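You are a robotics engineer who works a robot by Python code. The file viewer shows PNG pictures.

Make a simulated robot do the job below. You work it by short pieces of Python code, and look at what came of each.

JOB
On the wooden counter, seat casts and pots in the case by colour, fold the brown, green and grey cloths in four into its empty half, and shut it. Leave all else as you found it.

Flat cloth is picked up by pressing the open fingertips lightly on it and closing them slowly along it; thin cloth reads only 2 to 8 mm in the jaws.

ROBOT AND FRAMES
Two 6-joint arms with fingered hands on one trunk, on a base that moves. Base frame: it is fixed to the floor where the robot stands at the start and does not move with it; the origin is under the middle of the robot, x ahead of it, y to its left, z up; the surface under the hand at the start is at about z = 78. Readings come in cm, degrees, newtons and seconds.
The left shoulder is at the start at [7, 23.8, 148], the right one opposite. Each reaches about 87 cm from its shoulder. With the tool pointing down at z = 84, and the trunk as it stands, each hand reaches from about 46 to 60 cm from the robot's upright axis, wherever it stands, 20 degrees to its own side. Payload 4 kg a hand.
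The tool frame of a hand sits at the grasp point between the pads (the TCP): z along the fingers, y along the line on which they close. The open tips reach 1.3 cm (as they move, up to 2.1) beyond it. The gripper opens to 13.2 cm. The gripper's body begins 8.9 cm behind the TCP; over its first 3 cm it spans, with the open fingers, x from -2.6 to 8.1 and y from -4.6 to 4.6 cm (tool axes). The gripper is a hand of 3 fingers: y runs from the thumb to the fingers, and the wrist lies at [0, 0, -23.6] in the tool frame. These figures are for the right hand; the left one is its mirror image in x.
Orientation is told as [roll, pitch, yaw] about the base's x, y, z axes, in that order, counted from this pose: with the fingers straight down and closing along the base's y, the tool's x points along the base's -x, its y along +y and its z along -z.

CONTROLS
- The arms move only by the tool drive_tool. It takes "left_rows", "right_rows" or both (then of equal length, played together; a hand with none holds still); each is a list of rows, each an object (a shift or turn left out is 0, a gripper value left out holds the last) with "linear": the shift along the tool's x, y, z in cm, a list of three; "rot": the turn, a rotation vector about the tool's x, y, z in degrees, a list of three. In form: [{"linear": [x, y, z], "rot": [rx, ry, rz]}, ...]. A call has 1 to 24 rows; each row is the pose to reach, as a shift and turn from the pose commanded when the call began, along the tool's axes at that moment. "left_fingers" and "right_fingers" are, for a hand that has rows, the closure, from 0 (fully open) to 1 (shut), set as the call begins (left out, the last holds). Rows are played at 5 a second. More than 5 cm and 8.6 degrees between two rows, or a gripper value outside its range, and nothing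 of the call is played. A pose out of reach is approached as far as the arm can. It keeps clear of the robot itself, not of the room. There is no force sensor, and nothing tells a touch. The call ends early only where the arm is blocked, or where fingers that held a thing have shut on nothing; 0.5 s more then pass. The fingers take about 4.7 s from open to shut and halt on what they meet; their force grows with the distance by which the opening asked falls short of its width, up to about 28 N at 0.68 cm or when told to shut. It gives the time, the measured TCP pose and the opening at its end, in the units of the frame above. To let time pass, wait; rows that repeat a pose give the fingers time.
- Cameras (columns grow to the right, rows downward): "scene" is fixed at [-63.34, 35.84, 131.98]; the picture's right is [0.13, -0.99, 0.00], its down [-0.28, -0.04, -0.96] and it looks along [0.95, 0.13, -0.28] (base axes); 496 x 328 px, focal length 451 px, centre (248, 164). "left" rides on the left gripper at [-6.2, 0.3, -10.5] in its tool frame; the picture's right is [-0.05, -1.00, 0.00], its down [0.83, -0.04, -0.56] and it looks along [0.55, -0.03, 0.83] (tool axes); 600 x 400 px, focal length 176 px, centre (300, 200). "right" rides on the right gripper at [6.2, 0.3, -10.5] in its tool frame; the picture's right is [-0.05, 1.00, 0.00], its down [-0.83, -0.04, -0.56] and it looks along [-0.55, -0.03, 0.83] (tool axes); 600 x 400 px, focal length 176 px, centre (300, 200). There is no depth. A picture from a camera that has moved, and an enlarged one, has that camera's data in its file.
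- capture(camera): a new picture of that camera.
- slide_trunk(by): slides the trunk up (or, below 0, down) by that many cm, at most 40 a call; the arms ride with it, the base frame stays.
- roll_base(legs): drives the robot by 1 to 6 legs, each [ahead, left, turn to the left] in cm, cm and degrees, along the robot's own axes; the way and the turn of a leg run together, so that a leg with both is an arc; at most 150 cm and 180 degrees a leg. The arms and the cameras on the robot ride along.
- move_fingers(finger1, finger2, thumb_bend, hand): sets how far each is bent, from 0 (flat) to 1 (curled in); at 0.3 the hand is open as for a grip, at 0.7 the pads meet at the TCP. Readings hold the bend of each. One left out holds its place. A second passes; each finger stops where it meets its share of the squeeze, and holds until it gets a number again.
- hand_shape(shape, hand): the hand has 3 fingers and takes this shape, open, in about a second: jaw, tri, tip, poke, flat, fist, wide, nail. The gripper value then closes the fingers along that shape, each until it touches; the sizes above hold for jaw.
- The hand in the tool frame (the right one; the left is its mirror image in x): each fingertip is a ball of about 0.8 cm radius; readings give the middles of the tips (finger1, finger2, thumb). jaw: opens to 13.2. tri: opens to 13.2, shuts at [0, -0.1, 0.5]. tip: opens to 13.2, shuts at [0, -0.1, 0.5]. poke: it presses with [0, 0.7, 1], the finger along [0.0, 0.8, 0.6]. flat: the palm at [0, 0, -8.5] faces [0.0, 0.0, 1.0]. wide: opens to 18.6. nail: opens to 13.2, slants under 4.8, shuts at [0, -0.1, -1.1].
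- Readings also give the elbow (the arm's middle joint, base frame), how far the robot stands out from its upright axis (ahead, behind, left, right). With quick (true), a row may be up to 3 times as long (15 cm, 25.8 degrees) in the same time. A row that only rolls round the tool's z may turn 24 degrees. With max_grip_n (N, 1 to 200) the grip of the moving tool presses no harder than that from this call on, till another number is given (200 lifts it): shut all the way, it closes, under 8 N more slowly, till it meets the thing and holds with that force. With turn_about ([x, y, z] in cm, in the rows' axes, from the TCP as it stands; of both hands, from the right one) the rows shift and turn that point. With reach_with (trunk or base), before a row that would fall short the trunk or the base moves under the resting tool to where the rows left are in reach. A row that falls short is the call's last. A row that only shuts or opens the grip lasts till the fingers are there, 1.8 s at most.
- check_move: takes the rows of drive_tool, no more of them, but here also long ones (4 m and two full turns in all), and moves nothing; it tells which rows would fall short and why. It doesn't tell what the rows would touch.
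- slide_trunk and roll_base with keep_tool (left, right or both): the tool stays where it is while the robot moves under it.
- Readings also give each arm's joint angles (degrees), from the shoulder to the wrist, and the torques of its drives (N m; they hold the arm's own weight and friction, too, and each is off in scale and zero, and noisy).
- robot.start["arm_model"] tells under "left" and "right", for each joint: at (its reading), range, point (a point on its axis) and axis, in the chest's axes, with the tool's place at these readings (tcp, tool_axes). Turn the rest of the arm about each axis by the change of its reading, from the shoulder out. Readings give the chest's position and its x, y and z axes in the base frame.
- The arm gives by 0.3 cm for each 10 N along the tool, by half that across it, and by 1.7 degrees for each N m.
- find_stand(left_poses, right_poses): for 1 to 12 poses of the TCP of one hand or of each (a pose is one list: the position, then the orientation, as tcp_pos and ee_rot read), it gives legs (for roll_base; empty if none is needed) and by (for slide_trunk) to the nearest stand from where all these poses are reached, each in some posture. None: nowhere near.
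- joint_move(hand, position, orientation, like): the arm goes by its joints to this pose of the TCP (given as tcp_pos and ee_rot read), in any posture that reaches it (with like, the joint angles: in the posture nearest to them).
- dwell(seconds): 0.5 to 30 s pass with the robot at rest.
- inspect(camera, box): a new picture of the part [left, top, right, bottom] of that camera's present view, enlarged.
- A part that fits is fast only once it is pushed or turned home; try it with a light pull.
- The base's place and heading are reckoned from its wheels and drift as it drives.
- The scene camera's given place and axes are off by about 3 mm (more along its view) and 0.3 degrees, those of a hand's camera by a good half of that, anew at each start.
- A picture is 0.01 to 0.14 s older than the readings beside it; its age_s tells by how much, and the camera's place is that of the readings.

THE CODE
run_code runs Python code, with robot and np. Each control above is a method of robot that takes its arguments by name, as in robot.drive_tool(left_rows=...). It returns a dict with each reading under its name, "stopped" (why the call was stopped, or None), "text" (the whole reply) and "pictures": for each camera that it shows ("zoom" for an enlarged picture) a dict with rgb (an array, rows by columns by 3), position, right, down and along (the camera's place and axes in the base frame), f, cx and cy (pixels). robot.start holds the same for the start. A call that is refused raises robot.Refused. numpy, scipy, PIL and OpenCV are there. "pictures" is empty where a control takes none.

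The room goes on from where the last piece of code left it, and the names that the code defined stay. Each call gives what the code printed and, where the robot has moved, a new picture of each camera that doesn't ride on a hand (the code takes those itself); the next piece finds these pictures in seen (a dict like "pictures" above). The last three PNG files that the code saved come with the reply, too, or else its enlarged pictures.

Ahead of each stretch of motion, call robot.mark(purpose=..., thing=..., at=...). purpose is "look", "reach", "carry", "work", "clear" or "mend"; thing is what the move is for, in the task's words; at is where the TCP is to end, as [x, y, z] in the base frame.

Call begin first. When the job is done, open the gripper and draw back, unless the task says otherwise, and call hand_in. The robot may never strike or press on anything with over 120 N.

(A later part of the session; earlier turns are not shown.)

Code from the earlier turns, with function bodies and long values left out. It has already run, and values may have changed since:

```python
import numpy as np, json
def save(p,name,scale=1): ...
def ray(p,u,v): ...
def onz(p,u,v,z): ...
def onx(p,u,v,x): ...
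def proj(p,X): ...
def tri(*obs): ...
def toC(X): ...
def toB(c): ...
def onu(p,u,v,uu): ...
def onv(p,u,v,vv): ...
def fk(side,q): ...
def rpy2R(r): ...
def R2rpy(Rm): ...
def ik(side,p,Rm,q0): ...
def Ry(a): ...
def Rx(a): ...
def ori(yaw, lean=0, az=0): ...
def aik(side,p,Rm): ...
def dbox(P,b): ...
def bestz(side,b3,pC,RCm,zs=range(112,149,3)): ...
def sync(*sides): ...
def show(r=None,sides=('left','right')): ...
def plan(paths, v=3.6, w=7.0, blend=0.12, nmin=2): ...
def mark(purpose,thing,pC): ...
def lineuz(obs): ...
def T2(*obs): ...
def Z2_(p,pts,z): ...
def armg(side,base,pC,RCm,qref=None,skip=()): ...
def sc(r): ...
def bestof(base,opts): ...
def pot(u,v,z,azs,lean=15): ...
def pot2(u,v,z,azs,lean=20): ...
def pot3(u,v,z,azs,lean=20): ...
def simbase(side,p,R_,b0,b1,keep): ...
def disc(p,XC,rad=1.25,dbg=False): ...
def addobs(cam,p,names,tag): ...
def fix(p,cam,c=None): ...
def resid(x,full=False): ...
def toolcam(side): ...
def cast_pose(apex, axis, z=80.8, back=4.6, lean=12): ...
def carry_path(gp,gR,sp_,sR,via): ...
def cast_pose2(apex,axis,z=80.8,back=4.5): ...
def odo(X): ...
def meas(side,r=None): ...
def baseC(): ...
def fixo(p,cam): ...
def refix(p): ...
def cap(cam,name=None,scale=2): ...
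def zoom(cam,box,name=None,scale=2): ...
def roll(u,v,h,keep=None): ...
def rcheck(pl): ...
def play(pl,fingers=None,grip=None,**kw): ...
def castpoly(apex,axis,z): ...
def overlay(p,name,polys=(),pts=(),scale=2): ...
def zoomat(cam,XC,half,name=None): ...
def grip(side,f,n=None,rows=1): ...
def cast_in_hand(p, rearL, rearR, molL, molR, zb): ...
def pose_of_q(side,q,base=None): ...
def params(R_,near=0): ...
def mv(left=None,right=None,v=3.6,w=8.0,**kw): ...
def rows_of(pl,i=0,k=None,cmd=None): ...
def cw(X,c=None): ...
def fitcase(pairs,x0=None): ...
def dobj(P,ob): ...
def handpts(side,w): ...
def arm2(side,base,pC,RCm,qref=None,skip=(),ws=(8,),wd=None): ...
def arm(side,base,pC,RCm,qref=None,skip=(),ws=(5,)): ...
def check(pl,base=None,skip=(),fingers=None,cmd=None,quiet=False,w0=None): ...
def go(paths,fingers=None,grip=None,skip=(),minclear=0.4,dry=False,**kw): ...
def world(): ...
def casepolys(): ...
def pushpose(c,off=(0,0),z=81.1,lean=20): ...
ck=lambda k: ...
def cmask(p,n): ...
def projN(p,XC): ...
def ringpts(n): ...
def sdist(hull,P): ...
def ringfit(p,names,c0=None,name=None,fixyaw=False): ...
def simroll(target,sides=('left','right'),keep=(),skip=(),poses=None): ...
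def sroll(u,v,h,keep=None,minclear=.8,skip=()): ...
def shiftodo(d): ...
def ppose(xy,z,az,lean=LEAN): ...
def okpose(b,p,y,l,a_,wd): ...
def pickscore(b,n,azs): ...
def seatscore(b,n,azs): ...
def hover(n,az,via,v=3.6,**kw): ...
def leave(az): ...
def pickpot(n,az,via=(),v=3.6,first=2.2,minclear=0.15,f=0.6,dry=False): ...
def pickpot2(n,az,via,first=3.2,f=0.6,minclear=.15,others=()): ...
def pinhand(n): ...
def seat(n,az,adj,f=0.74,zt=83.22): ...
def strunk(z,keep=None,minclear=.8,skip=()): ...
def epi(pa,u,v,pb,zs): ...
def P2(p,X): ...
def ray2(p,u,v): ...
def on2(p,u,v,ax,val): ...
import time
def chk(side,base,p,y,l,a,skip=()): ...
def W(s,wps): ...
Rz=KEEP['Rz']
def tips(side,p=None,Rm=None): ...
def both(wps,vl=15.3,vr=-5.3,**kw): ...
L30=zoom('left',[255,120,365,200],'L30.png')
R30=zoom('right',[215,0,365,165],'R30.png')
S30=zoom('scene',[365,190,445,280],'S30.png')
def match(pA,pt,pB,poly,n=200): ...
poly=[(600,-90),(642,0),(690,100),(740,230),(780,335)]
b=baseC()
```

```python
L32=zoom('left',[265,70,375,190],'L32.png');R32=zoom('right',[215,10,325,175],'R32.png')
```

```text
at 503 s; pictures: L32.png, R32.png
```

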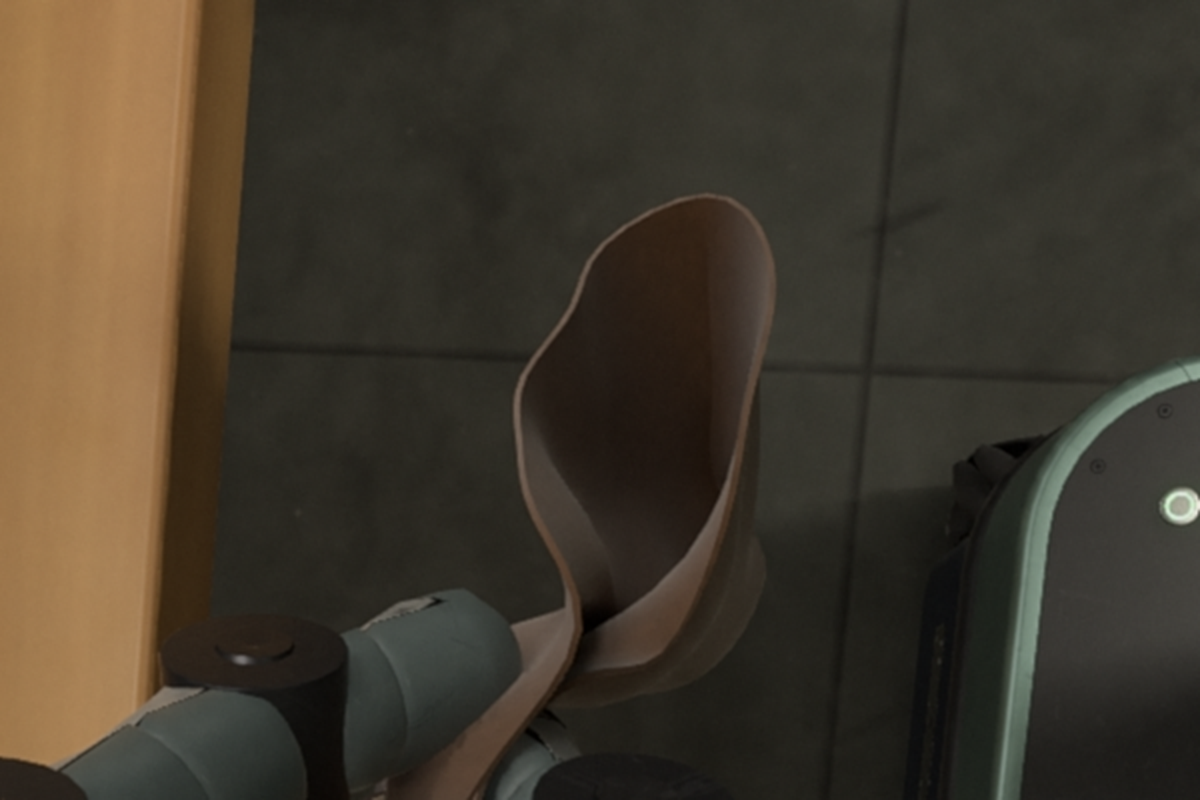

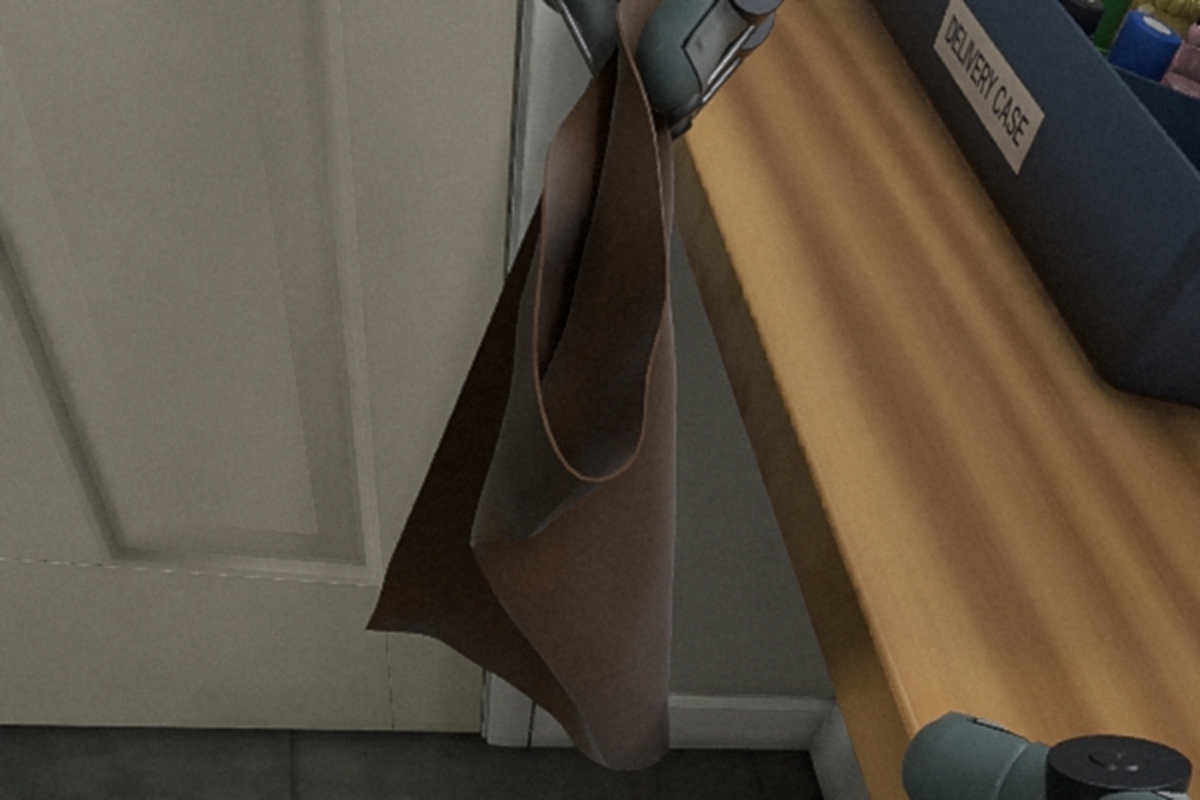

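```python
near=[(600,70),(550,145),(540,250),(536,330),(541,400),(556,450),(575,473),(595,480)]
far=[(595,480),(620,472),(640,445),(647,380),(664,320),(668,250),(658,160),(645,100),(622,40)]
N=[match(L32,pt,R32,near)[0] for pt in [(650,665),(700,595),(730,490),(755,390),(773,300),(765,240),(740,205),(710,195)]]
F=[match(L32,pt,R32,far)[0] for pt in [(690,197),(650,213),(600,250),(575,305),(520,390),(525,490),(560,560),(580,620)]]
P_=np.array([meas('left')[0]+[0,-.2,0]]+N+F+[meas('left')[0]+[0,-.2,0]])
d=np.r_[0,np.cumsum(np.linalg.norm(np.diff(P_,axis=0),axis=1))]
for p,s in zip(P_,d): print(p.round(2),round(s,1))
print('mid',[np.interp(d[-1]/2,d,P_[:,k]).round(2) for k in range(3)])
```

```text
[35.25 13.78 85.97] 0.0
[33.45 11.93 81.43] 5.2
[33.22 11.57 84.82] 8.6
[33.06 10.55 85.24] 9.8
[32.91  9.63 85.55] 10.7
[32.81  8.86 85.83] 11.6
[32.85  8.39 86.  ] 12.1
[33.15  8.35 86.55] 12.7
[33.44  8.47 86.95] 13.2
[33.78  8.76 87.56] 14.0
[34.03  5.86 81.36] 20.8
[34.37  9.02 87.03] 27.3
[34.96  7.01 81.12] 33.6
[35.49  8.59 82.21] 35.6
[35.57  9.18 79.59] 38.3
[35.02  9.95 78.43] 39.8
[34.47 12.19 86.56] 48.2
[35.25 13.78 85.97] 50.1
mid [np.float64(34.25), np.float64(7.92), np.float64(85.05)]
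at 503 s; pictures: none, as the robot has not moved
```

```python
def phis(pA,pB,pic,pts):
    oA=ray2(pA,0,0)[0];oB=ray2(pB,0,0)[0];e=(oB-oA)/np.linalg.norm(oB-oA)
    n0=np.cross(e,[0,0,-1.]);n0/=np.linalg.norm(n0);d0=np.cross(n0,e)
    return [round(float(np.degrees(np.arctan2(ray2(pic,*p)[1]@n0,ray2(pic,*p)[1]@d0))),2) for p in pts]
Lp=[(650,665),(700,595),(730,490),(755,390),(773,300),(765,240),(740,205),(710,195),(690,197),(650,213),(600,250),(575,305),(520,390),(525,490),(560,560),(580,620)]
Rp=near+far[1:]
print(list(zip(Lp,phis(L32,R32,L32,Lp))));print(list(zip(Rp,phis(L32,R32,R32,Rp))))
print(ray2(L32,0,0)[0],ray2(R32,0,0)[0])
```

```text
[((650, 665), 0.06), ((700, 595), -1.46), ((730, 490), -1.58), ((755, 390), -1.53), ((773, 300), -1.26), ((765, 240), -0.09), ((740, 205), 1.63), ((710, 195), 3.27), ((690, 197), 4.25), ((650, 213), 6.04), ((600, 250), 8.03), ((575, 305), 8.51), ((520, 390), 10.04), ((525, 490), 8.42), ((560, 560), 5.77), ((580, 620), 4.0)]
[((600, 70), 4.17), ((550, 145), -0.08), ((540, 250), -0.16), ((536, 330), 0.09), ((541, 400), 0.98), ((556, 450), 2.5), ((575, 473), 4.16), ((595, 480), 5.82), ((620, 472), 7.85), ((640, 445), 9.45), ((647, 380), 9.88), ((664, 320), 11.27), ((668, 250), 11.5), ((658, 160), 10.34), ((645, 100), 8.85), ((622, 40), 6.24)]
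[33.8  14.08 97.87] [ 29.66 -11.07  93.37]
at 503 s; pictures: none, as the robot has not moved
```

```python
prs=[((650,665),(555,138)),((730,490),(541,240)),((773,300),(536,335)),((765,240),(545,412)),((740,205),(563,460)),((710,195),(582,476)),((690,197),(595,480)),((650,213),(616,474)),((600,250),(640,445)),((575,305),(647,380)),((520,390),(667,280)),((525,490),(654,140)),((560,560),(630,60))]
P_=np.array([meas('left')[0]+[0,-.2,0]]+[T2((L32,*a),(R32,*b_))[0] for a,b_ in prs]+[meas('left')[0]+[0,-.2,0.8]])
d=np.r_[0,np.cumsum(np.linalg.norm(np.diff(P_,axis=0),axis=1))]
for p,s in zip(P_,d): print(p.round(2),round(s,1))
print('mid',[np.interp(d[-1]/2,d,P_[:,k]).round(2) for k in range(3)])
print('kink',[on2(R32,472,543,1,v).round(1) for v in (7,9,11)],[on2(L32,765,570,2,z).round(1) for z in (78,76,74)])
```

```text
[35.25 13.78 85.97] 0.0
[33.56 12.35 84.65] 2.6
[32.94 10.12 83.72] 5.1
[32.61  7.69 83.13] 7.6
[32.72  6.57 82.26] 9.0
[33.06  5.86 81.72] 10.0
[33.45  5.65 81.55] 10.5
[33.72  5.65 81.5 ] 10.7
[34.22  5.89 81.53] 11.3
[34.82  6.54 81.83] 12.2
[35.02  7.61 82.64] 13.6
[35.48  9.14 83.92] 15.6
[35.13 10.76 85.63] 18.0
[34.64 11.63 86.46] 19.3
[35.25 13.78 86.77] 21.6
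mid [np.float64(33.77), np.float64(5.67), np.float64(81.5)]
kink [array([31.6,  7. , 78.5]), array([31.8,  9. , 76.8]), array([32. , 11. , 75.2])] [array([31.7,  9.8, 78. ]), array([31.5,  9.4, 76. ]), array([31.3,  9. , 74. ])]
at 503 s; pictures: none, as the robot has not moved
```

```python
Rr=ori(-92,72,80);pt=np.array([33.6,6.8,80.85]);print(Rr.round(2),chk('right',baseC(),pt,-92,72,80))
mark('reach','brown cloth',pt)
r=mv(right=[(pt-5.0*Rr[:,2],-92,70,78),(pt,-92,72,80)],v=2.2)
time.sleep(1)
L33=zoom('left',[245,50,395,200],'L33.png');R33=zoom('right',[230,110,380,240],'R33.png')
```

```text
[[-0.08  0.98  0.17]
 [ 0.33 -0.13  0.94]
 [ 0.94  0.13 -0.31]] (array([ -1.,  -6.,   0.,  92.,  65., -81.,  -4.]), 5.0, 3.91, ('counter', 'f1'))
right 7 rows; [] margin (5.0, 7, array([ -1.,  -6.,   0.,  92.,  65., -81.,  -4.])) dq 4 end [ -1.  -6.   0.  92.  65. -81.  -4.]
t 505.0 stopped None base [-11.    4.9  -0.  122.6]
  right [33.63  6.77 80.8 ] z [ 0.16  0.94 -0.31] y [ 0.98 -0.13  0.13] w 4.47 q [-1.2, -5.9, 0.0, 92.1, 65.7, -81.1, -4.3] err [ 0.03 -0.03 -0.05]
at 505 s; pictures: scene, L33.png, R33.png
```

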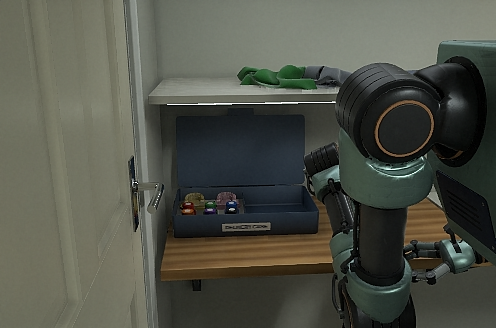

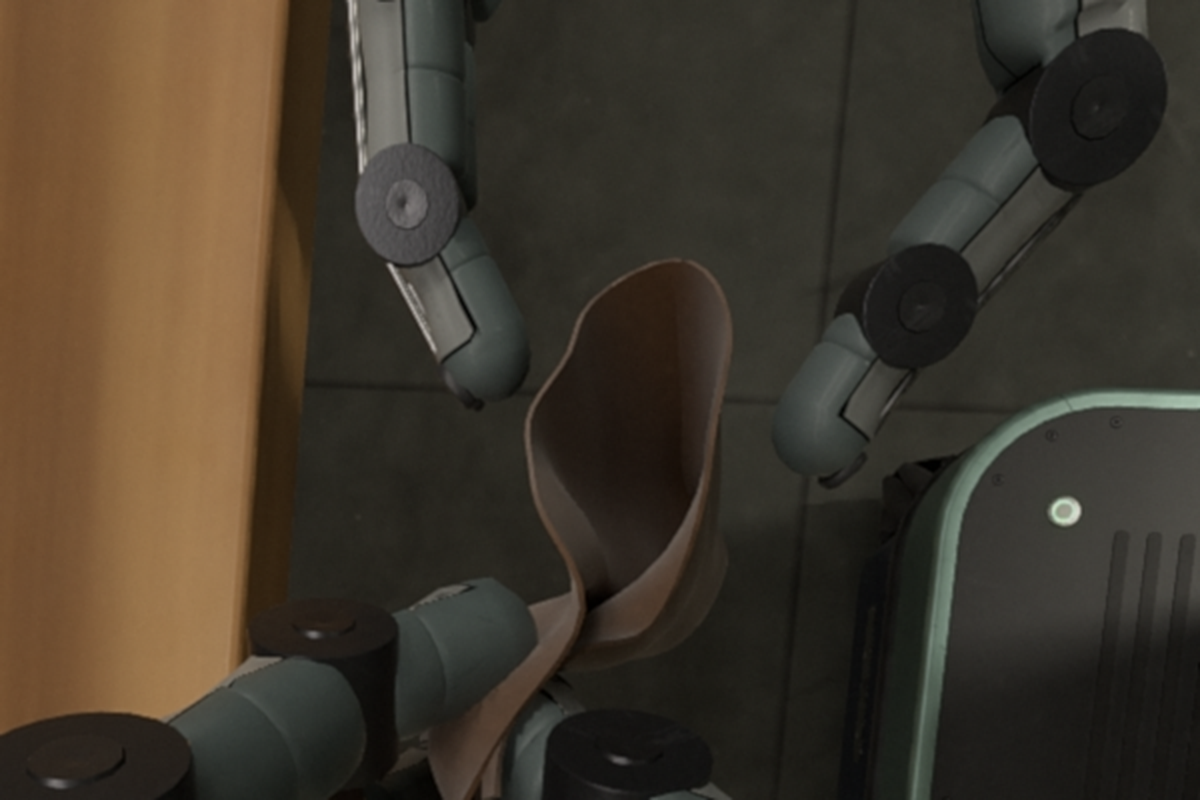

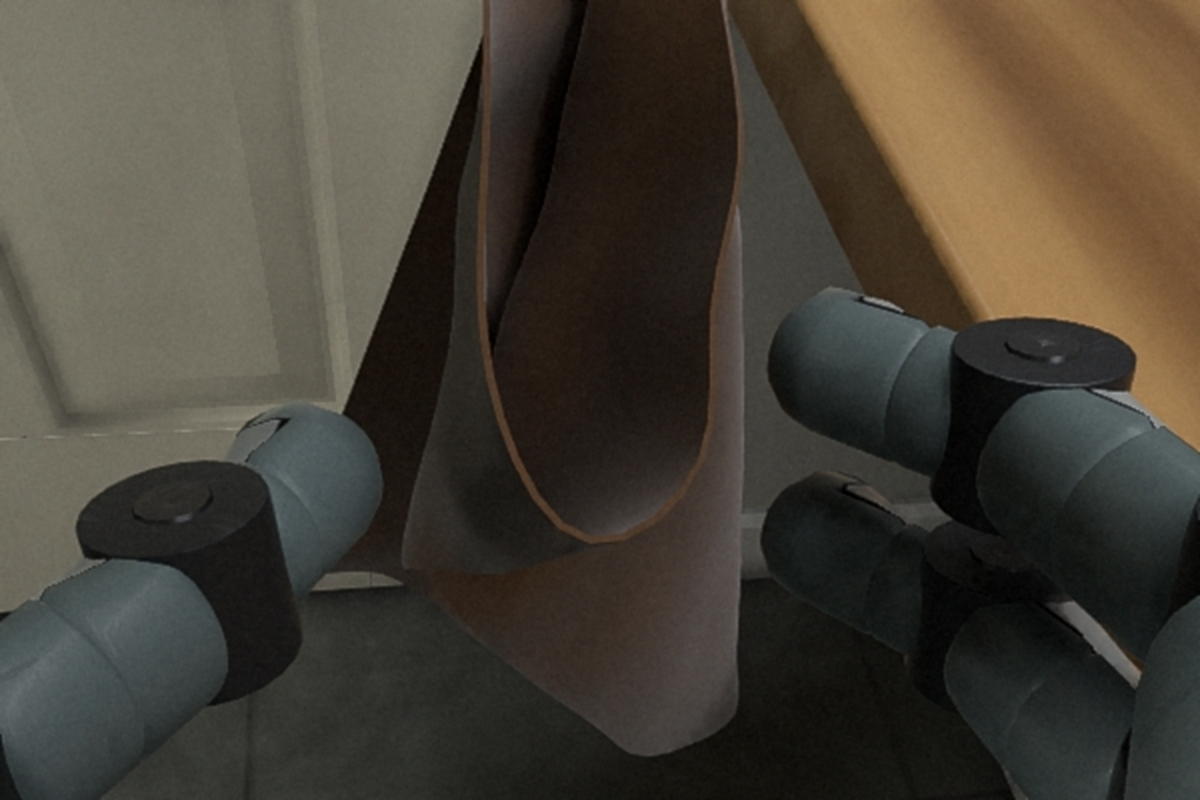

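```python
mark('work','brown cloth',pt)
r=grip('right',1,25)
L34=zoom('left',[245,50,395,200],'L34.png');R34=zoom('right',[230,110,380,240],'R34.png')
print(np.linalg.norm(tips('left').mean(0)-tips('right').mean(0)))
```

```text
t 508.2 right w 0.0 tips [[1.15, 0.57, 0.57], [-1.18, 0.47, 0.63], [0.02, -0.52, 0.52]] pos [33.61  6.7  80.84]
8.336901902585486
at 508 s; pictures: scene, L34.png, R34.png
```

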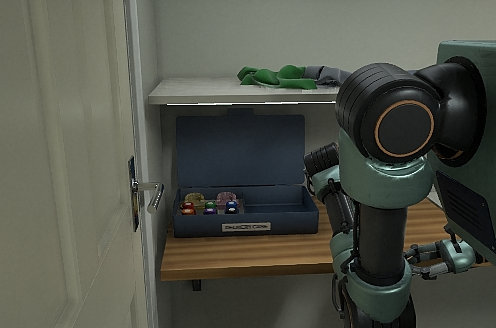

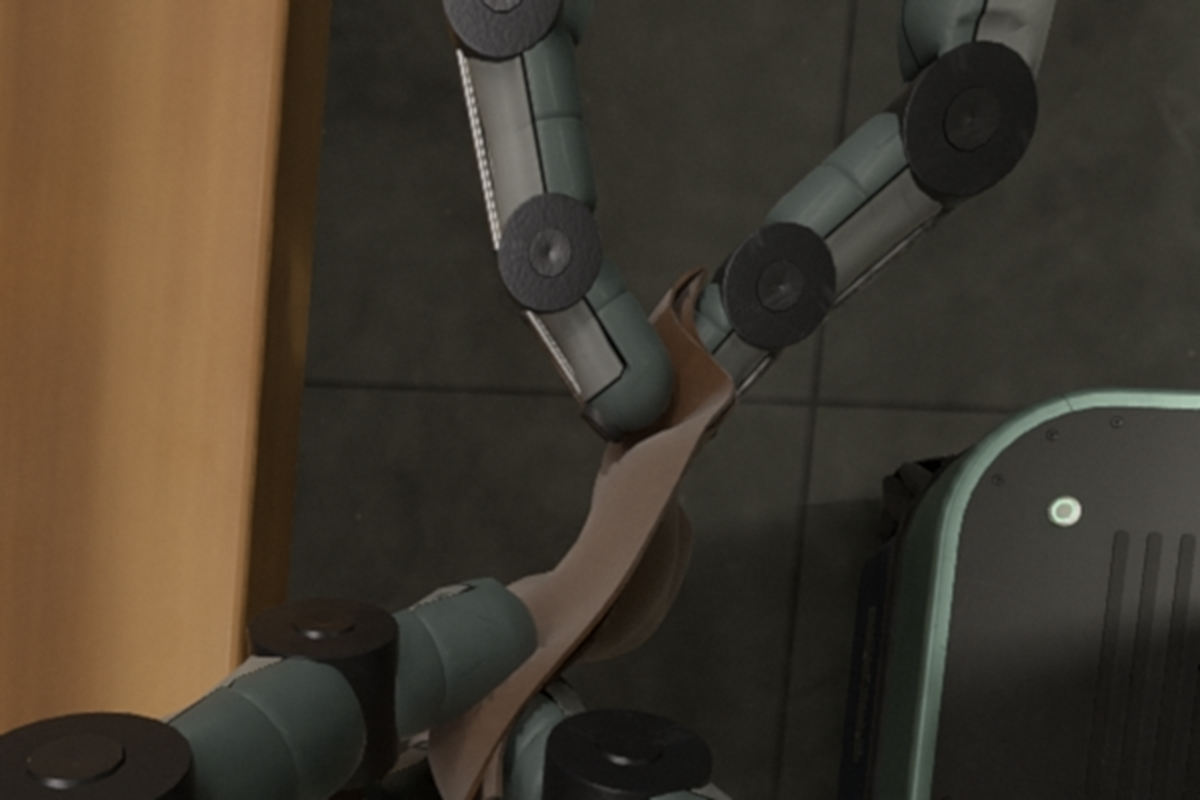

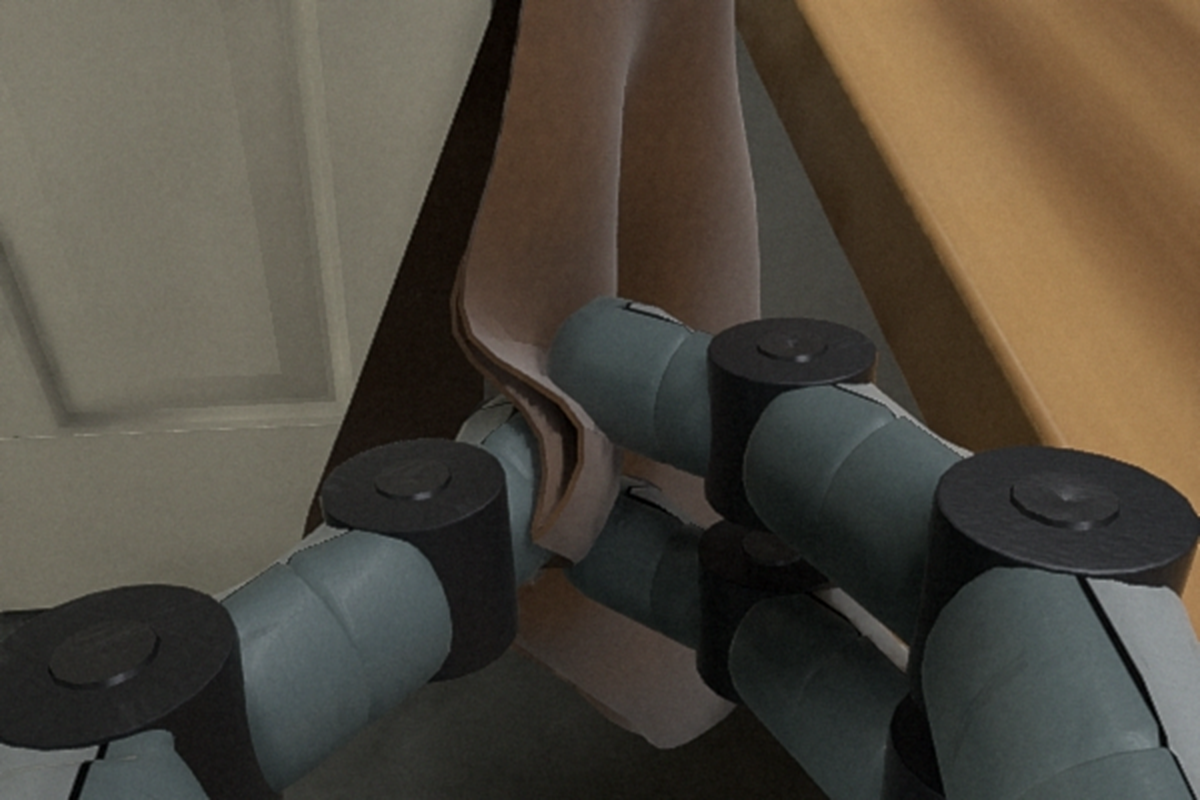

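```python
def ori2(side,l,f,h=0):
    sg=1 if side=='left' else -1
    return Rz(h)@Ry(-f)@ori(-90,l,-90*sg)
def wp2(side,p,l,f,h=0):
    y,le,az=params(ori2(side,l,f,h),-90+h);return (np.array(p,float),y,le,az)
print(wp2('left',(0,0,0),40,20),ori2('left',40,20).round(2),wp2('right',(0,0,0),40,20))
import itertools
wd=world()
def best_or(side,base,p,ls,fs,w=(0,)):
    bst=(-99,None)
    for l in ls:
        for f in fs:
            r=arm2(side,np.array(base,float),p,ori2(side,l,f),None,(),w,wd)
            if r is None: continue
            n=min(r[2],key=lambda k:r[2][k][0]);s_=min(r[1]/4,r[2][n][0],2.5)-0.004*abs(l-45)-0.002*abs(f-15)
            if s_>bst[0]: bst=(round(s_,2),(l,f),r[1],n,r[2][n])
    return bst
WPS=[(55,93),(66,91),(77,89),(77,91.5),(71,88),(65,82)]
t0=time.time();res=[]
for base in itertools.product((2,6,10),(17,21,25),(0,8),(122.7,127)):
    sc_=99;det=[]
    for u,z in WPS:
        for side,v_ in (('left',35.2),('right',26.0)):
            o=best_or(side,base,(u,v_,z),(30,40,50,60),(0,15,30,45),(0,) if z>83 else (1.6,));sc_=min(sc_,o[0]);det.append(o)
            if sc_<-0.5: break
        if sc_<-0.5: break
    res.append((sc_,base,det))
res.sort(key=lambda x:-x[0]);print(time.time()-t0)
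for s_,b_,det in res[:5]:
    print(s_,b_)
    for d_ in det: print('    ',d_)
```

```text
(array([0., 0., 0.]), np.float64(-97.34415904595164), np.float64(43.95820700261777), np.float64(-67.82400741109664)) [[ 0.22  0.94  0.26]
 [ 0.77  0.   -0.64]
 [-0.6   0.34 -0.72]] (array([0., 0., 0.]), np.float64(-82.65584095404836), np.float64(43.95820700261777), np.float64(67.82400741109664))
2.9479777812957764
0.82 (2, 21, 8, 122.7)
     (2.45, (40, 30), 16.3, 'led', (2.96, 'wrist'))
     (2.44, (60, 15), 10.9, 'led', (6.58, 'wrist'))
     (2.48, (40, 15), 19.8, 'shelf', (2.9, 'wrist'))
     (2.48, (40, 15), 12.1, 'shelf', (2.9, 'wrist'))
     (0.92, (30, 45), 16.4, 'lid', (1.04, 'f0'))
     (0.82, (30, 30), 14.1, 'lid', (0.91, 'f0'))
     (1.35, (30, 45), 16.2, 'lid', (1.47, 'f0'))
     (1.25, (30, 30), 13.9, 'lid', (1.34, 'f0'))
     (2.45, (40, 30), 20.0, 'handle', (2.86, 'elbow'))
     (2.48, (40, 15), 17.5, 'cright', (4.48, 'f0'))
     (1.18, (30, 0), 8.2, 'divider', (1.27, 'f1'))
     (1.02, (30, 0), 13.0, 'cright', (1.11, 'f2'))
0.82 (2, 25, 0, 122.7)
     (1.65, (30, 30), 8.4, 'shelf', (1.74, 'wrist'))
     (1.73, (60, 0), 7.3, 'cfront', (6.42, 'f0'))
     (2.41, (30, 30), 18.6, 'shelf', (2.66, 'wrist'))
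     (2.48, (50, 15), 13.5, 'shelf', (5.72, 'wrist'))
     (0.97, (30, 30), 21.3, 'lid', (1.06, 'f0'))
     (0.82, (30, 30), 9.9, 'lid', (0.91, 'f0'))
     (1.4, (30, 30), 21.3, 'lid', (1.49, 'f0'))
     (1.25, (30, 30), 9.5, 'lid', (1.34, 'f0'))
     (2.41, (30, 30), 20.9, 'handle', (2.65, 'elbow'))
     (2.48, (40, 15), 13.0, 'cright', (4.48, 'f0'))
     (1.18, (30, 0), 20.1, 'divider', (1.27, 'f1'))
     (1.02, (30, 0), 8.6, 'cright', (1.11, 'f2'))
0.82 (2, 25, 0, 127)
     (1.9, (30, 45), 8.1, 'handle', (5.44, 'fore'))
     (1.78, (60, 0), 7.5, 'cfront', (6.42, 'f0'))
     (2.41, (30, 30), 17.2, 'shelf', (2.66, 'wrist'))
     (2.48, (50, 15), 13.8, 'shelf', (5.72, 'wrist'))
     (0.97, (30, 30), 20.4, 'lid', (1.06, 'f0'))
     (0.82, (30, 30), 9.6, 'lid', (0.91, 'f0'))
     (1.4, (30, 30), 21.4, 'lid', (1.49, 'f0'))
     (1.15, (40, 45), 12.9, 'lid', (1.23, 'f0'))
     (2.44, (30, 15), 21.3, 'handle', (2.68, 'elbow'))
     (2.48, (40, 15), 13.5, 'led', (2.87, 'fore'))
     (1.18, (30, 0), 20.9, 'divider', (1.27, 'f1'))
     (1.02, (30, 0), 10.4, 'cright', (1.11, 'f2'))
0.82 (2, 25, 8, 122.7)
     (1.34, (50, 30), 11.6, 'handle', (1.39, 'fore'))
     (2.48, (50, 15), 17.2, 'led', (3.32, 'wrist'))
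     (2.4, (40, 30), 11.5, 'handle', (2.45, 'elbow'))
     (2.48, (40, 15), 20.7, 'shelf', (2.9, 'wrist'))
     (0.92, (30, 45), 12.3, 'lid', (1.04, 'f0'))
     (0.82, (30, 30), 18.3, 'lid', (0.91, 'f0'))
     (1.35, (30, 45), 11.9, 'lid', (1.47, 'f0'))
     (1.25, (30, 30), 18.1, 'lid', (1.34, 'f0'))
     (2.44, (30, 15), 12.6, 'led', (2.98, 'fore'))
     (2.48, (40, 15), 22.0, 'cright', (4.48, 'f0'))
     (1.18, (30, 0), 8.0, 'divider', (1.27, 'f1'))
     (1.02, (30, 0), 17.9, 'cright', (1.11, 'f2'))
0.82 (6, 21, 8, 127)
     (2.45, (40, 30), 17.3, 'led', (2.96, 'wrist'))
     (2.41, (60, 0), 10.7, 'cfront', (6.42, 'f0'))
     (2.48, (40, 15), 19.8, 'shelf', (2.9, 'wrist'))
     (2.48, (50, 15), 12.1, 'shelf', (5.72, 'wrist'))
     (0.97, (30, 30), 16.5, 'lid', (1.06, 'f0'))
     (0.82, (30, 30), 7.8, 'lid', (0.91, 'f0'))
     (1.4, (30, 30), 16.3, 'lid', (1.49, 'f0'))
     (1.25, (30, 30), 7.6, 'lid', (1.34, 'f0'))
     (2.48, (40, 15), 20.1, 'handle', (3.18, 'elbow'))
     (2.48, (40, 15), 13.6, 'cright', (4.48, 'f0'))
     (1.18, (30, 0), 16.8, 'divider', (1.27, 'f1'))
     (1.02, (30, 0), 4.6, 'cright', (1.11, 'f2'))
at 508 s; pictures: none, as the robot has not moved
```

```python
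b=baseC()
def best_or2(side,base,p,ls,fs,h=0,w=(0,),l0=48,f0=15):
    bst=(-99,None)
    for l in ls:
        for f in fs:
            r=arm2(side,np.array(base,float),p,ori2(side,l,f,h),None,(),w,wd)
            if r is None: continue
            n=min(r[2],key=lambda k:r[2][k][0]);s_=min(r[1]/4,r[2][n][0],2.)-0.01*abs(l-l0)-0.005*abs(f-f0)
            if s_>bst[0]: bst=(round(s_,2),(l,f),r[1],n,r[2][n])
    return bst
LS=range(30,71,5);FS=range(0,61,10)
for u,z in [(35,92),(35,98),(35,103),(37,103)]:
    print(u,z,best_or2('left',b,(u,11.2,z),LS,FS),best_or2('right',b,(u,1.9,z),LS,FS))
B2=(2,21,8,122.7)
for u,z in [(47,103),(49,103),(52,99),(56,95),(62,92),(70,90),(77,88.5),(76,91),(72,88.5),(68,86),(65,82.3),(64,83.5)]:
    print(u,z,best_or2('left',B2,(u,35.0,z),LS,FS),best_or2('right',B2,(u,25.8,z),LS,FS))
```

```text
35 92 (1.96, (50, 10), 10.5, 'counter', (13.27, 'f0')) (1.91, (55, 10), 10.0, 'table', (13.09, 'fore'))
35 98 (1.96, (50, 20), 10.4, 'shelf', (14.27, 'wrist')) (1.88, (55, 20), 7.9, 'table', (12.95, 'elbow'))
35 103 (1.91, (50, 30), 11.6, 'shelf', (12.82, 'f2')) (1.85, (60, 20), 10.9, 'table', (11.32, 'elbow'))
37 103 (1.91, (50, 30), 12.1, 'shelf', (11.16, 'f2')) (1.85, (60, 20), 11.7, 'shelf', (10.67, 'palm'))
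47 103 (1.79, (40, 40), 11.0, 'handle', (2.88, 'fore')) (1.76, (70, 20), 12.1, 'shelf', (2.16, 'wrist'))
49 103 (1.79, (40, 40), 11.2, 'handle', (3.25, 'fore')) (1.71, (70, 30), 13.1, 'shelf', (2.26, 'wrist'))
52 99 (1.79, (40, 40), 17.0, 'handle', (3.74, 'fore')) (1.81, (65, 10), 14.2, 'led', (2.16, 'wrist'))
56 95 (1.84, (45, 40), 21.9, 'handle', (2.28, 'fore')) (1.91, (55, 10), 10.6, 'led', (2.73, 'wrist'))
62 92 (1.95, (45, 10), 13.1, 'handle', (2.2, 'elbow')) (1.96, (50, 10), 16.0, 'shelf', (4.43, 'wrist'))
70 90 (1.95, (45, 20), 19.4, 'handle', (2.0, 'elbow')) (1.96, (50, 10), 21.2, 'cright', (5.55, 'f0'))
77 88.5 (0.65, (30, 40), 16.3, 'lid', (0.95, 'f0')) (0.56, (30, 30), 14.3, 'lid', (0.82, 'f0'))
76 91 (1.79, (40, 40), 18.2, 'lid', (2.27, 'f0')) (1.85, (50, 40), 21.0, 'lid', (2.06, 'f0'))
72 88.5 (1.9, (40, 20), 8.0, 'led', (3.28, 'fore')) (1.96, (50, 10), 21.6, 'lid', (3.69, 'f2'))
68 86 (1.95, (45, 20), 21.4, 'handle', (2.01, 'elbow')) (1.96, (50, 10), 20.8, 'cright', (2.59, 'f1'))
65 82.3 (1.36, (30, 0), 9.3, 'divider', (1.61, 'f1')) (1.07, (30, 10), 5.1, 'cfront', (1.31, 'th2'))
64 83.5 (1.8, (35, 0), 17.0, 'cfront', (2.08, 'th1')) (1.49, (30, 0), 10.8, 'cright', (1.74, 'f1'))
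at 508 s; pictures: none, as the robot has not moved
```

```python
def pair(c,lo,ro,d=8.55,h=0,tilt=0):
    # c: middle between the two pinches; lo/ro: (lateral lean, forward lean)
    e=Rz(h)@np.array([0,np.cos(np.radians(tilt)),np.sin(np.radians(tilt))]);o=[]
    for side,sg,(l,f) in (('left',1,lo),('right',-1,ro)):
        R_=ori2(side,l,f,h);o.append(wp2(side,np.array(c,float)+sg*d/2*e-0.55*R_[:,2],l,f,h))
    return o
def mv2(ps,**kw): return mv(left=[p[0] for p in ps],right=[p[1] for p in ps],**kw)
mark('carry','brown cloth',(35,13,103))
ps=[pair((34.8,9.8,88),(38,14),(64,14),d=8.4,h=-8,tilt=18),pair((35,8.8,96),(46,24),(60,18),h=-8,tilt=3),pair((35,8.3,102.6),(43,38),(66,24),h=-8)]
r=mv2(ps,v=3.0,w=7)
time.sleep(2)
S35=cap('scene','S35.png');L35=cap('left','L35.png');R35=cap('right','R35.png')
```

```text
left 9 rows; [] margin (4.0, 1, array([  10.,   -4.,    0.,  114.,   31., -111.,   12.])) dq 8 end [  14.    8.    0.  131.   57. -101.   12.]
right 9 rows; [] margin (-4.0, 6, array([  3., -11.,   0., 123.,  48., -98.,  15.])) dq 8 end [  7.  -7.   0. 127.  57. -97.  20.]
NOT RUN: right hand would fall short: row 6 (row 6: the arm would meet the robot's body; short by 0.9 cm and 1.0 degrees; another posture of the arm reaches the last pose; with reach_with the robot looks for a place from which the rows are in reach)
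at 508 s; pictures: scene, S35.png, L35.png, R35.png
```

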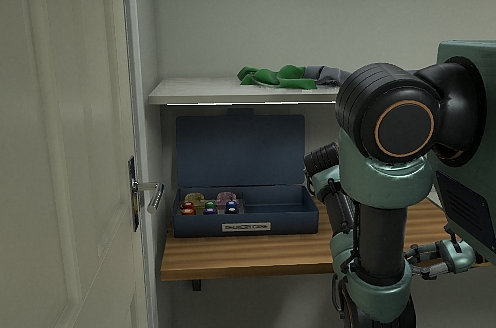

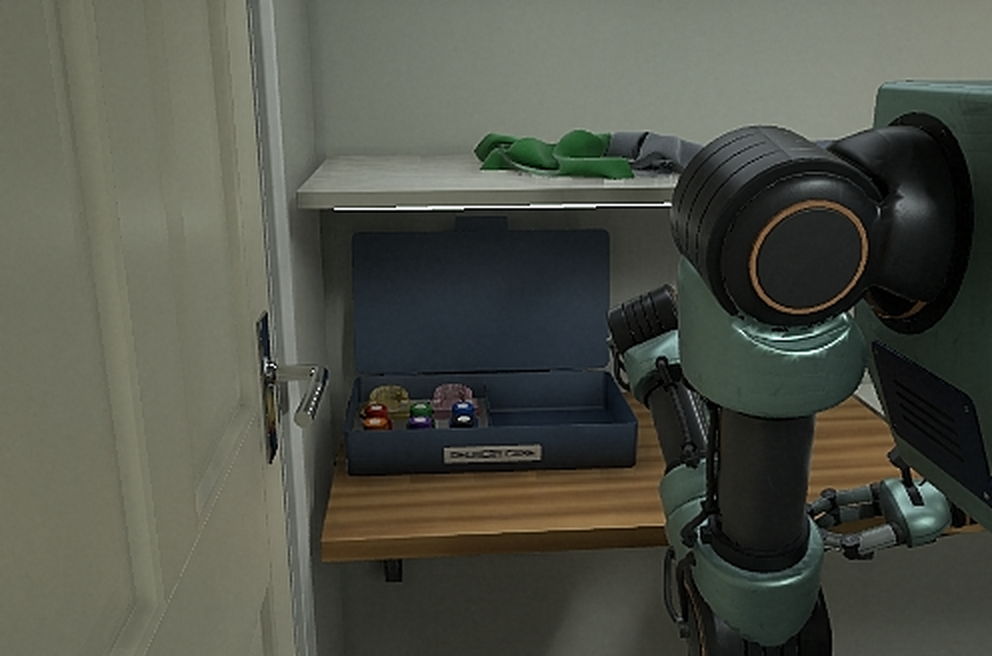

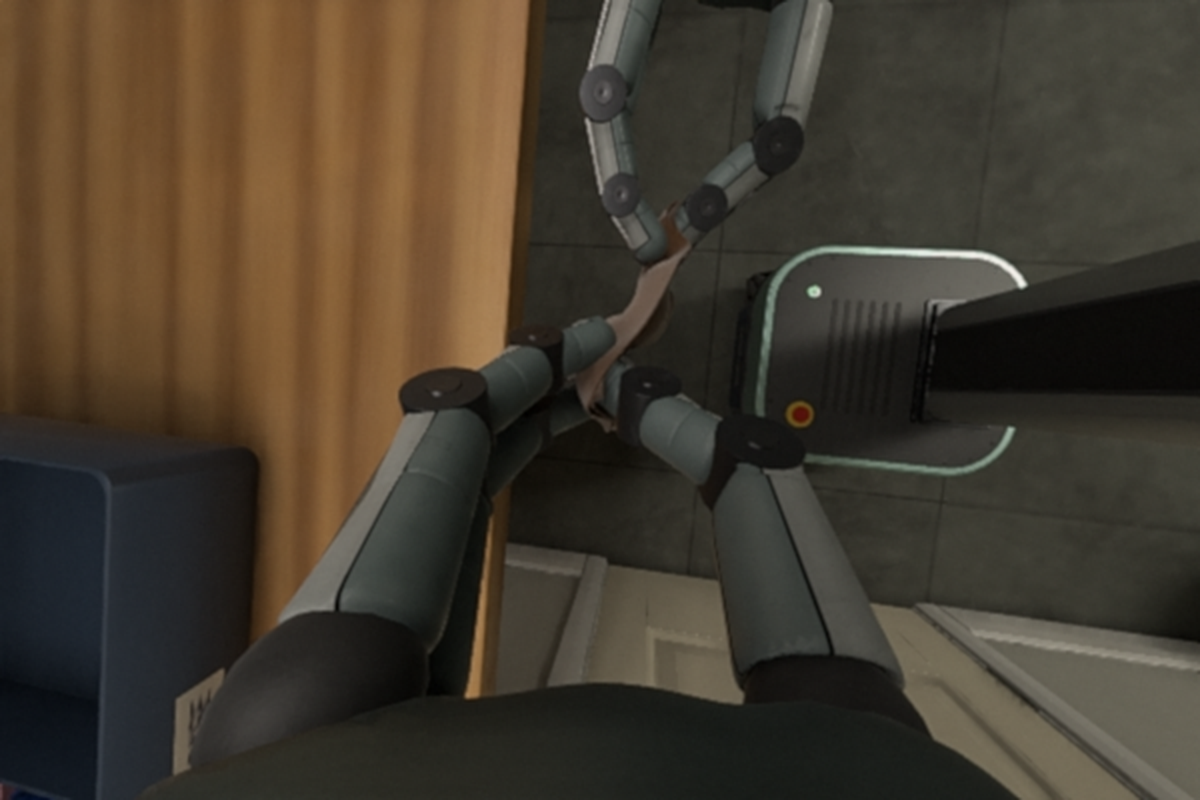

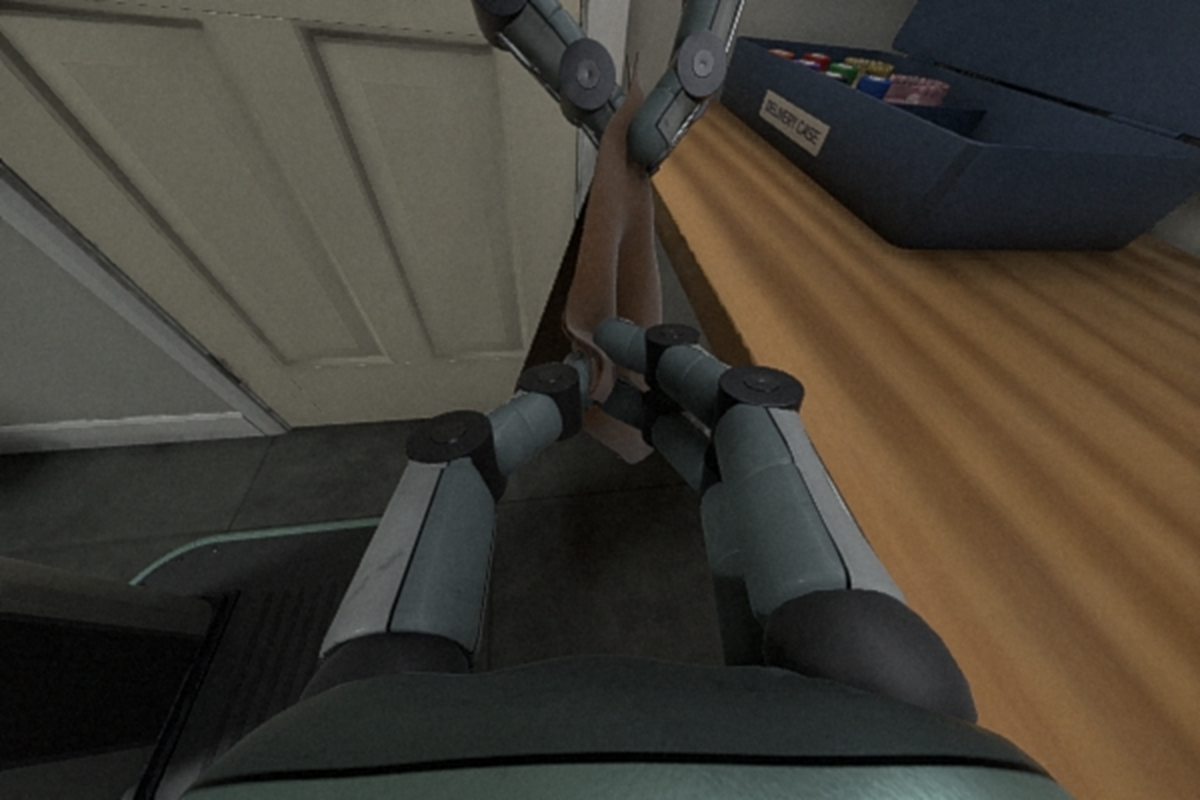

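```python
ps=[pair((34.8,9.0,88),(40,15),(63,12),d=8.4,h=-6,tilt=18),pair((35,7.0,96),(48,24),(59,14),h=-4,tilt=3),pair((35,6.8,102.6),(46,37),(64,22),h=-4)]
r=mv2(ps,v=3.0,w=7)
time.sleep(2)
S35=cap('scene','S35.png');L35=cap('left','L35.png');R35=cap('right','R35.png')
```

```text
left 9 rows; [] margin (4.5, 1, array([   9.,   -5.,    0.,  114.,   29., -111.,   12.])) dq 8 end [  12.    3.    0.  132.   52. -102.   12.]
right 9 rows; [] margin (5.0, 2, array([ -1.,  -6.,   0., 103.,  58., -86.,   3.])) dq 8 end [ 11.  -0.   0. 124.  63. -98.  23.]
t 510.5 stopped None base [-11.    4.9  -0.  122.6]
  left [ 35.1   11.36 103.01] z [ 0.37 -0.75 -0.55] y [ 0.8  -0.05  0.6 ] w 0.0 q [12.5, 1.7, 0.0, 132.6, 51.7, -103.0, 12.3] err [-0.   -0.11  0.1 ]
  right [ 34.6    2.   102.85] z [ 0.23  0.88 -0.41] y [ 0.93 -0.07  0.37] w 0.0 q [11.5, -0.1, 0.0, 125.0, 63.0, -98.0, 23.4] err [ 0.03 -0.05  0.03]
at 511 s; pictures: scene, S35.png, L35.png, R35.png
```

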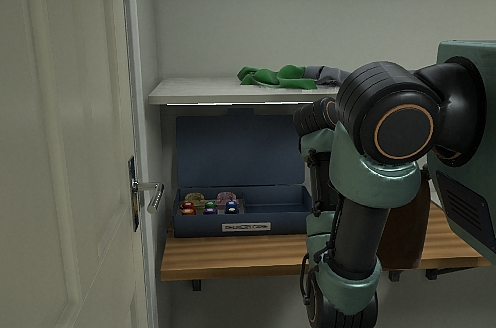

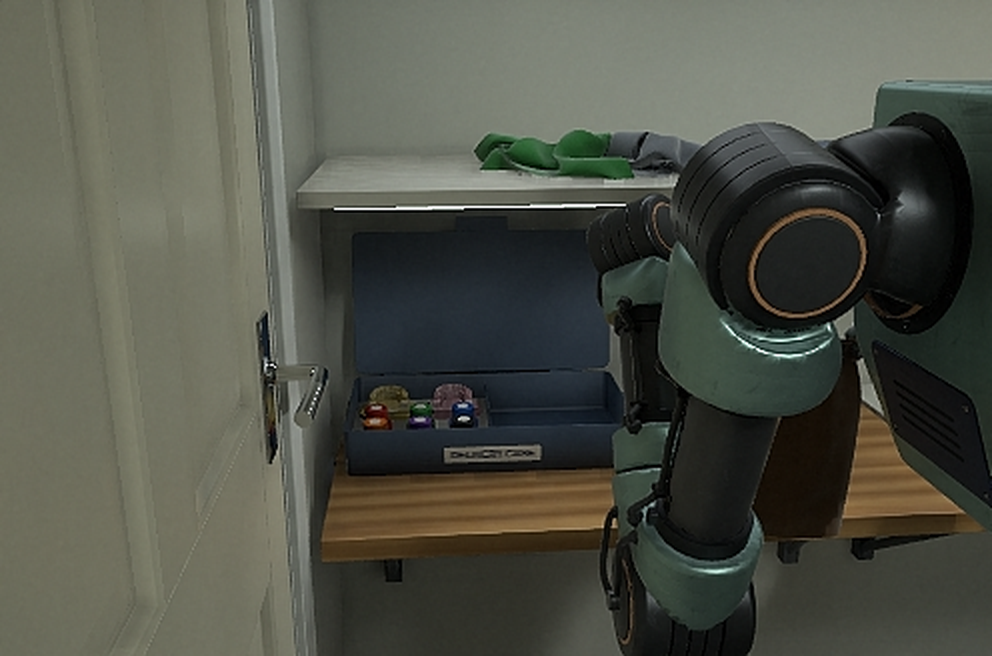

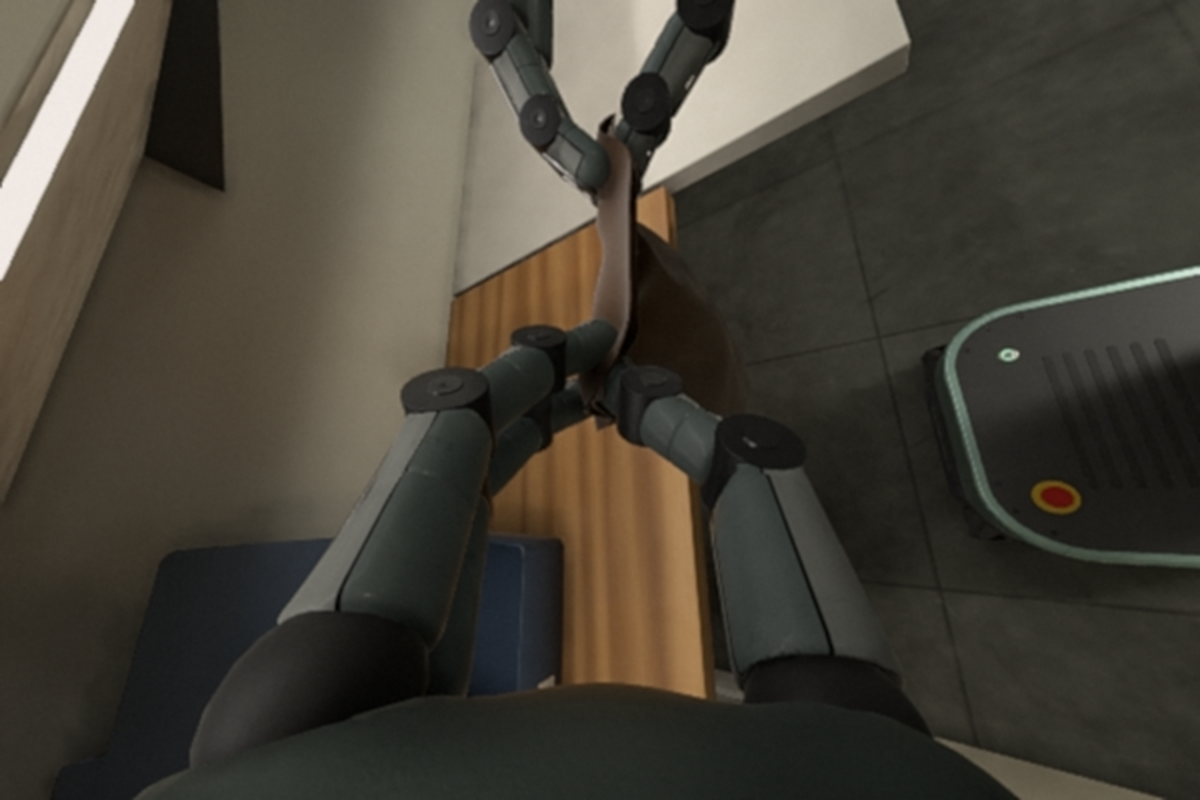

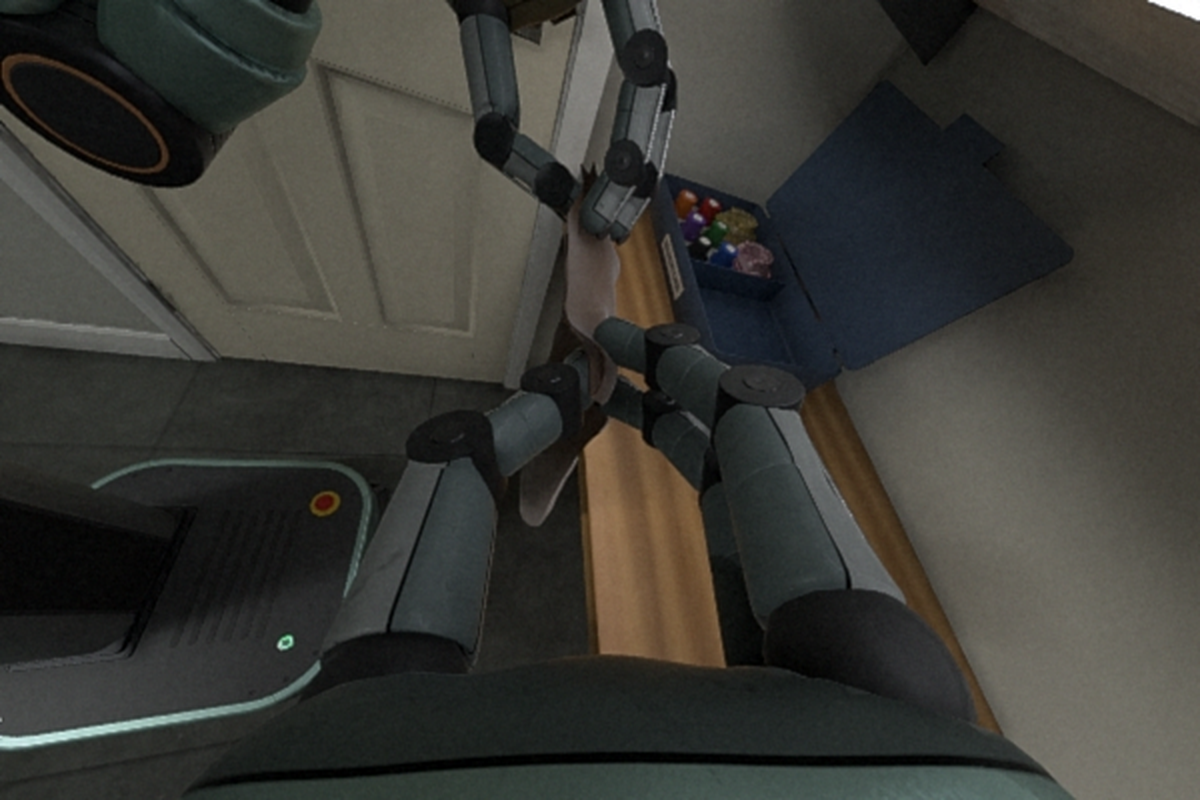

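```python
mark('carry','brown cloth',(46.2,33.2,103))
r=sroll(1.3,20.5,8,minclear=1.5)
time.sleep(1.5)
S36=cap('scene','S36.png');L36=cap('left','L36.png');R36=cap('right','R36.png')
```

```text
base move left [('handle', 3.45, 'fore', np.float64(1.0)), ('shelf', 5.5, 'palm', np.float64(1.0)), ('led', 5.75, 'palm', np.float64(1.0))] margin 12.1 end [ 46.04  33.46 102.91]
base move right [('shelf', 0.64, 'wrist', np.float64(1.0)), ('led', 0.94, 'wrist', np.float64(1.0)), ('cloths2', 5.6, 'wrist', np.float64(1.0))] margin 16.5 end [ 46.84  24.05 102.82]
NOT RUN
at 511 s; pictures: S36.png, L36.png, R36.png
```

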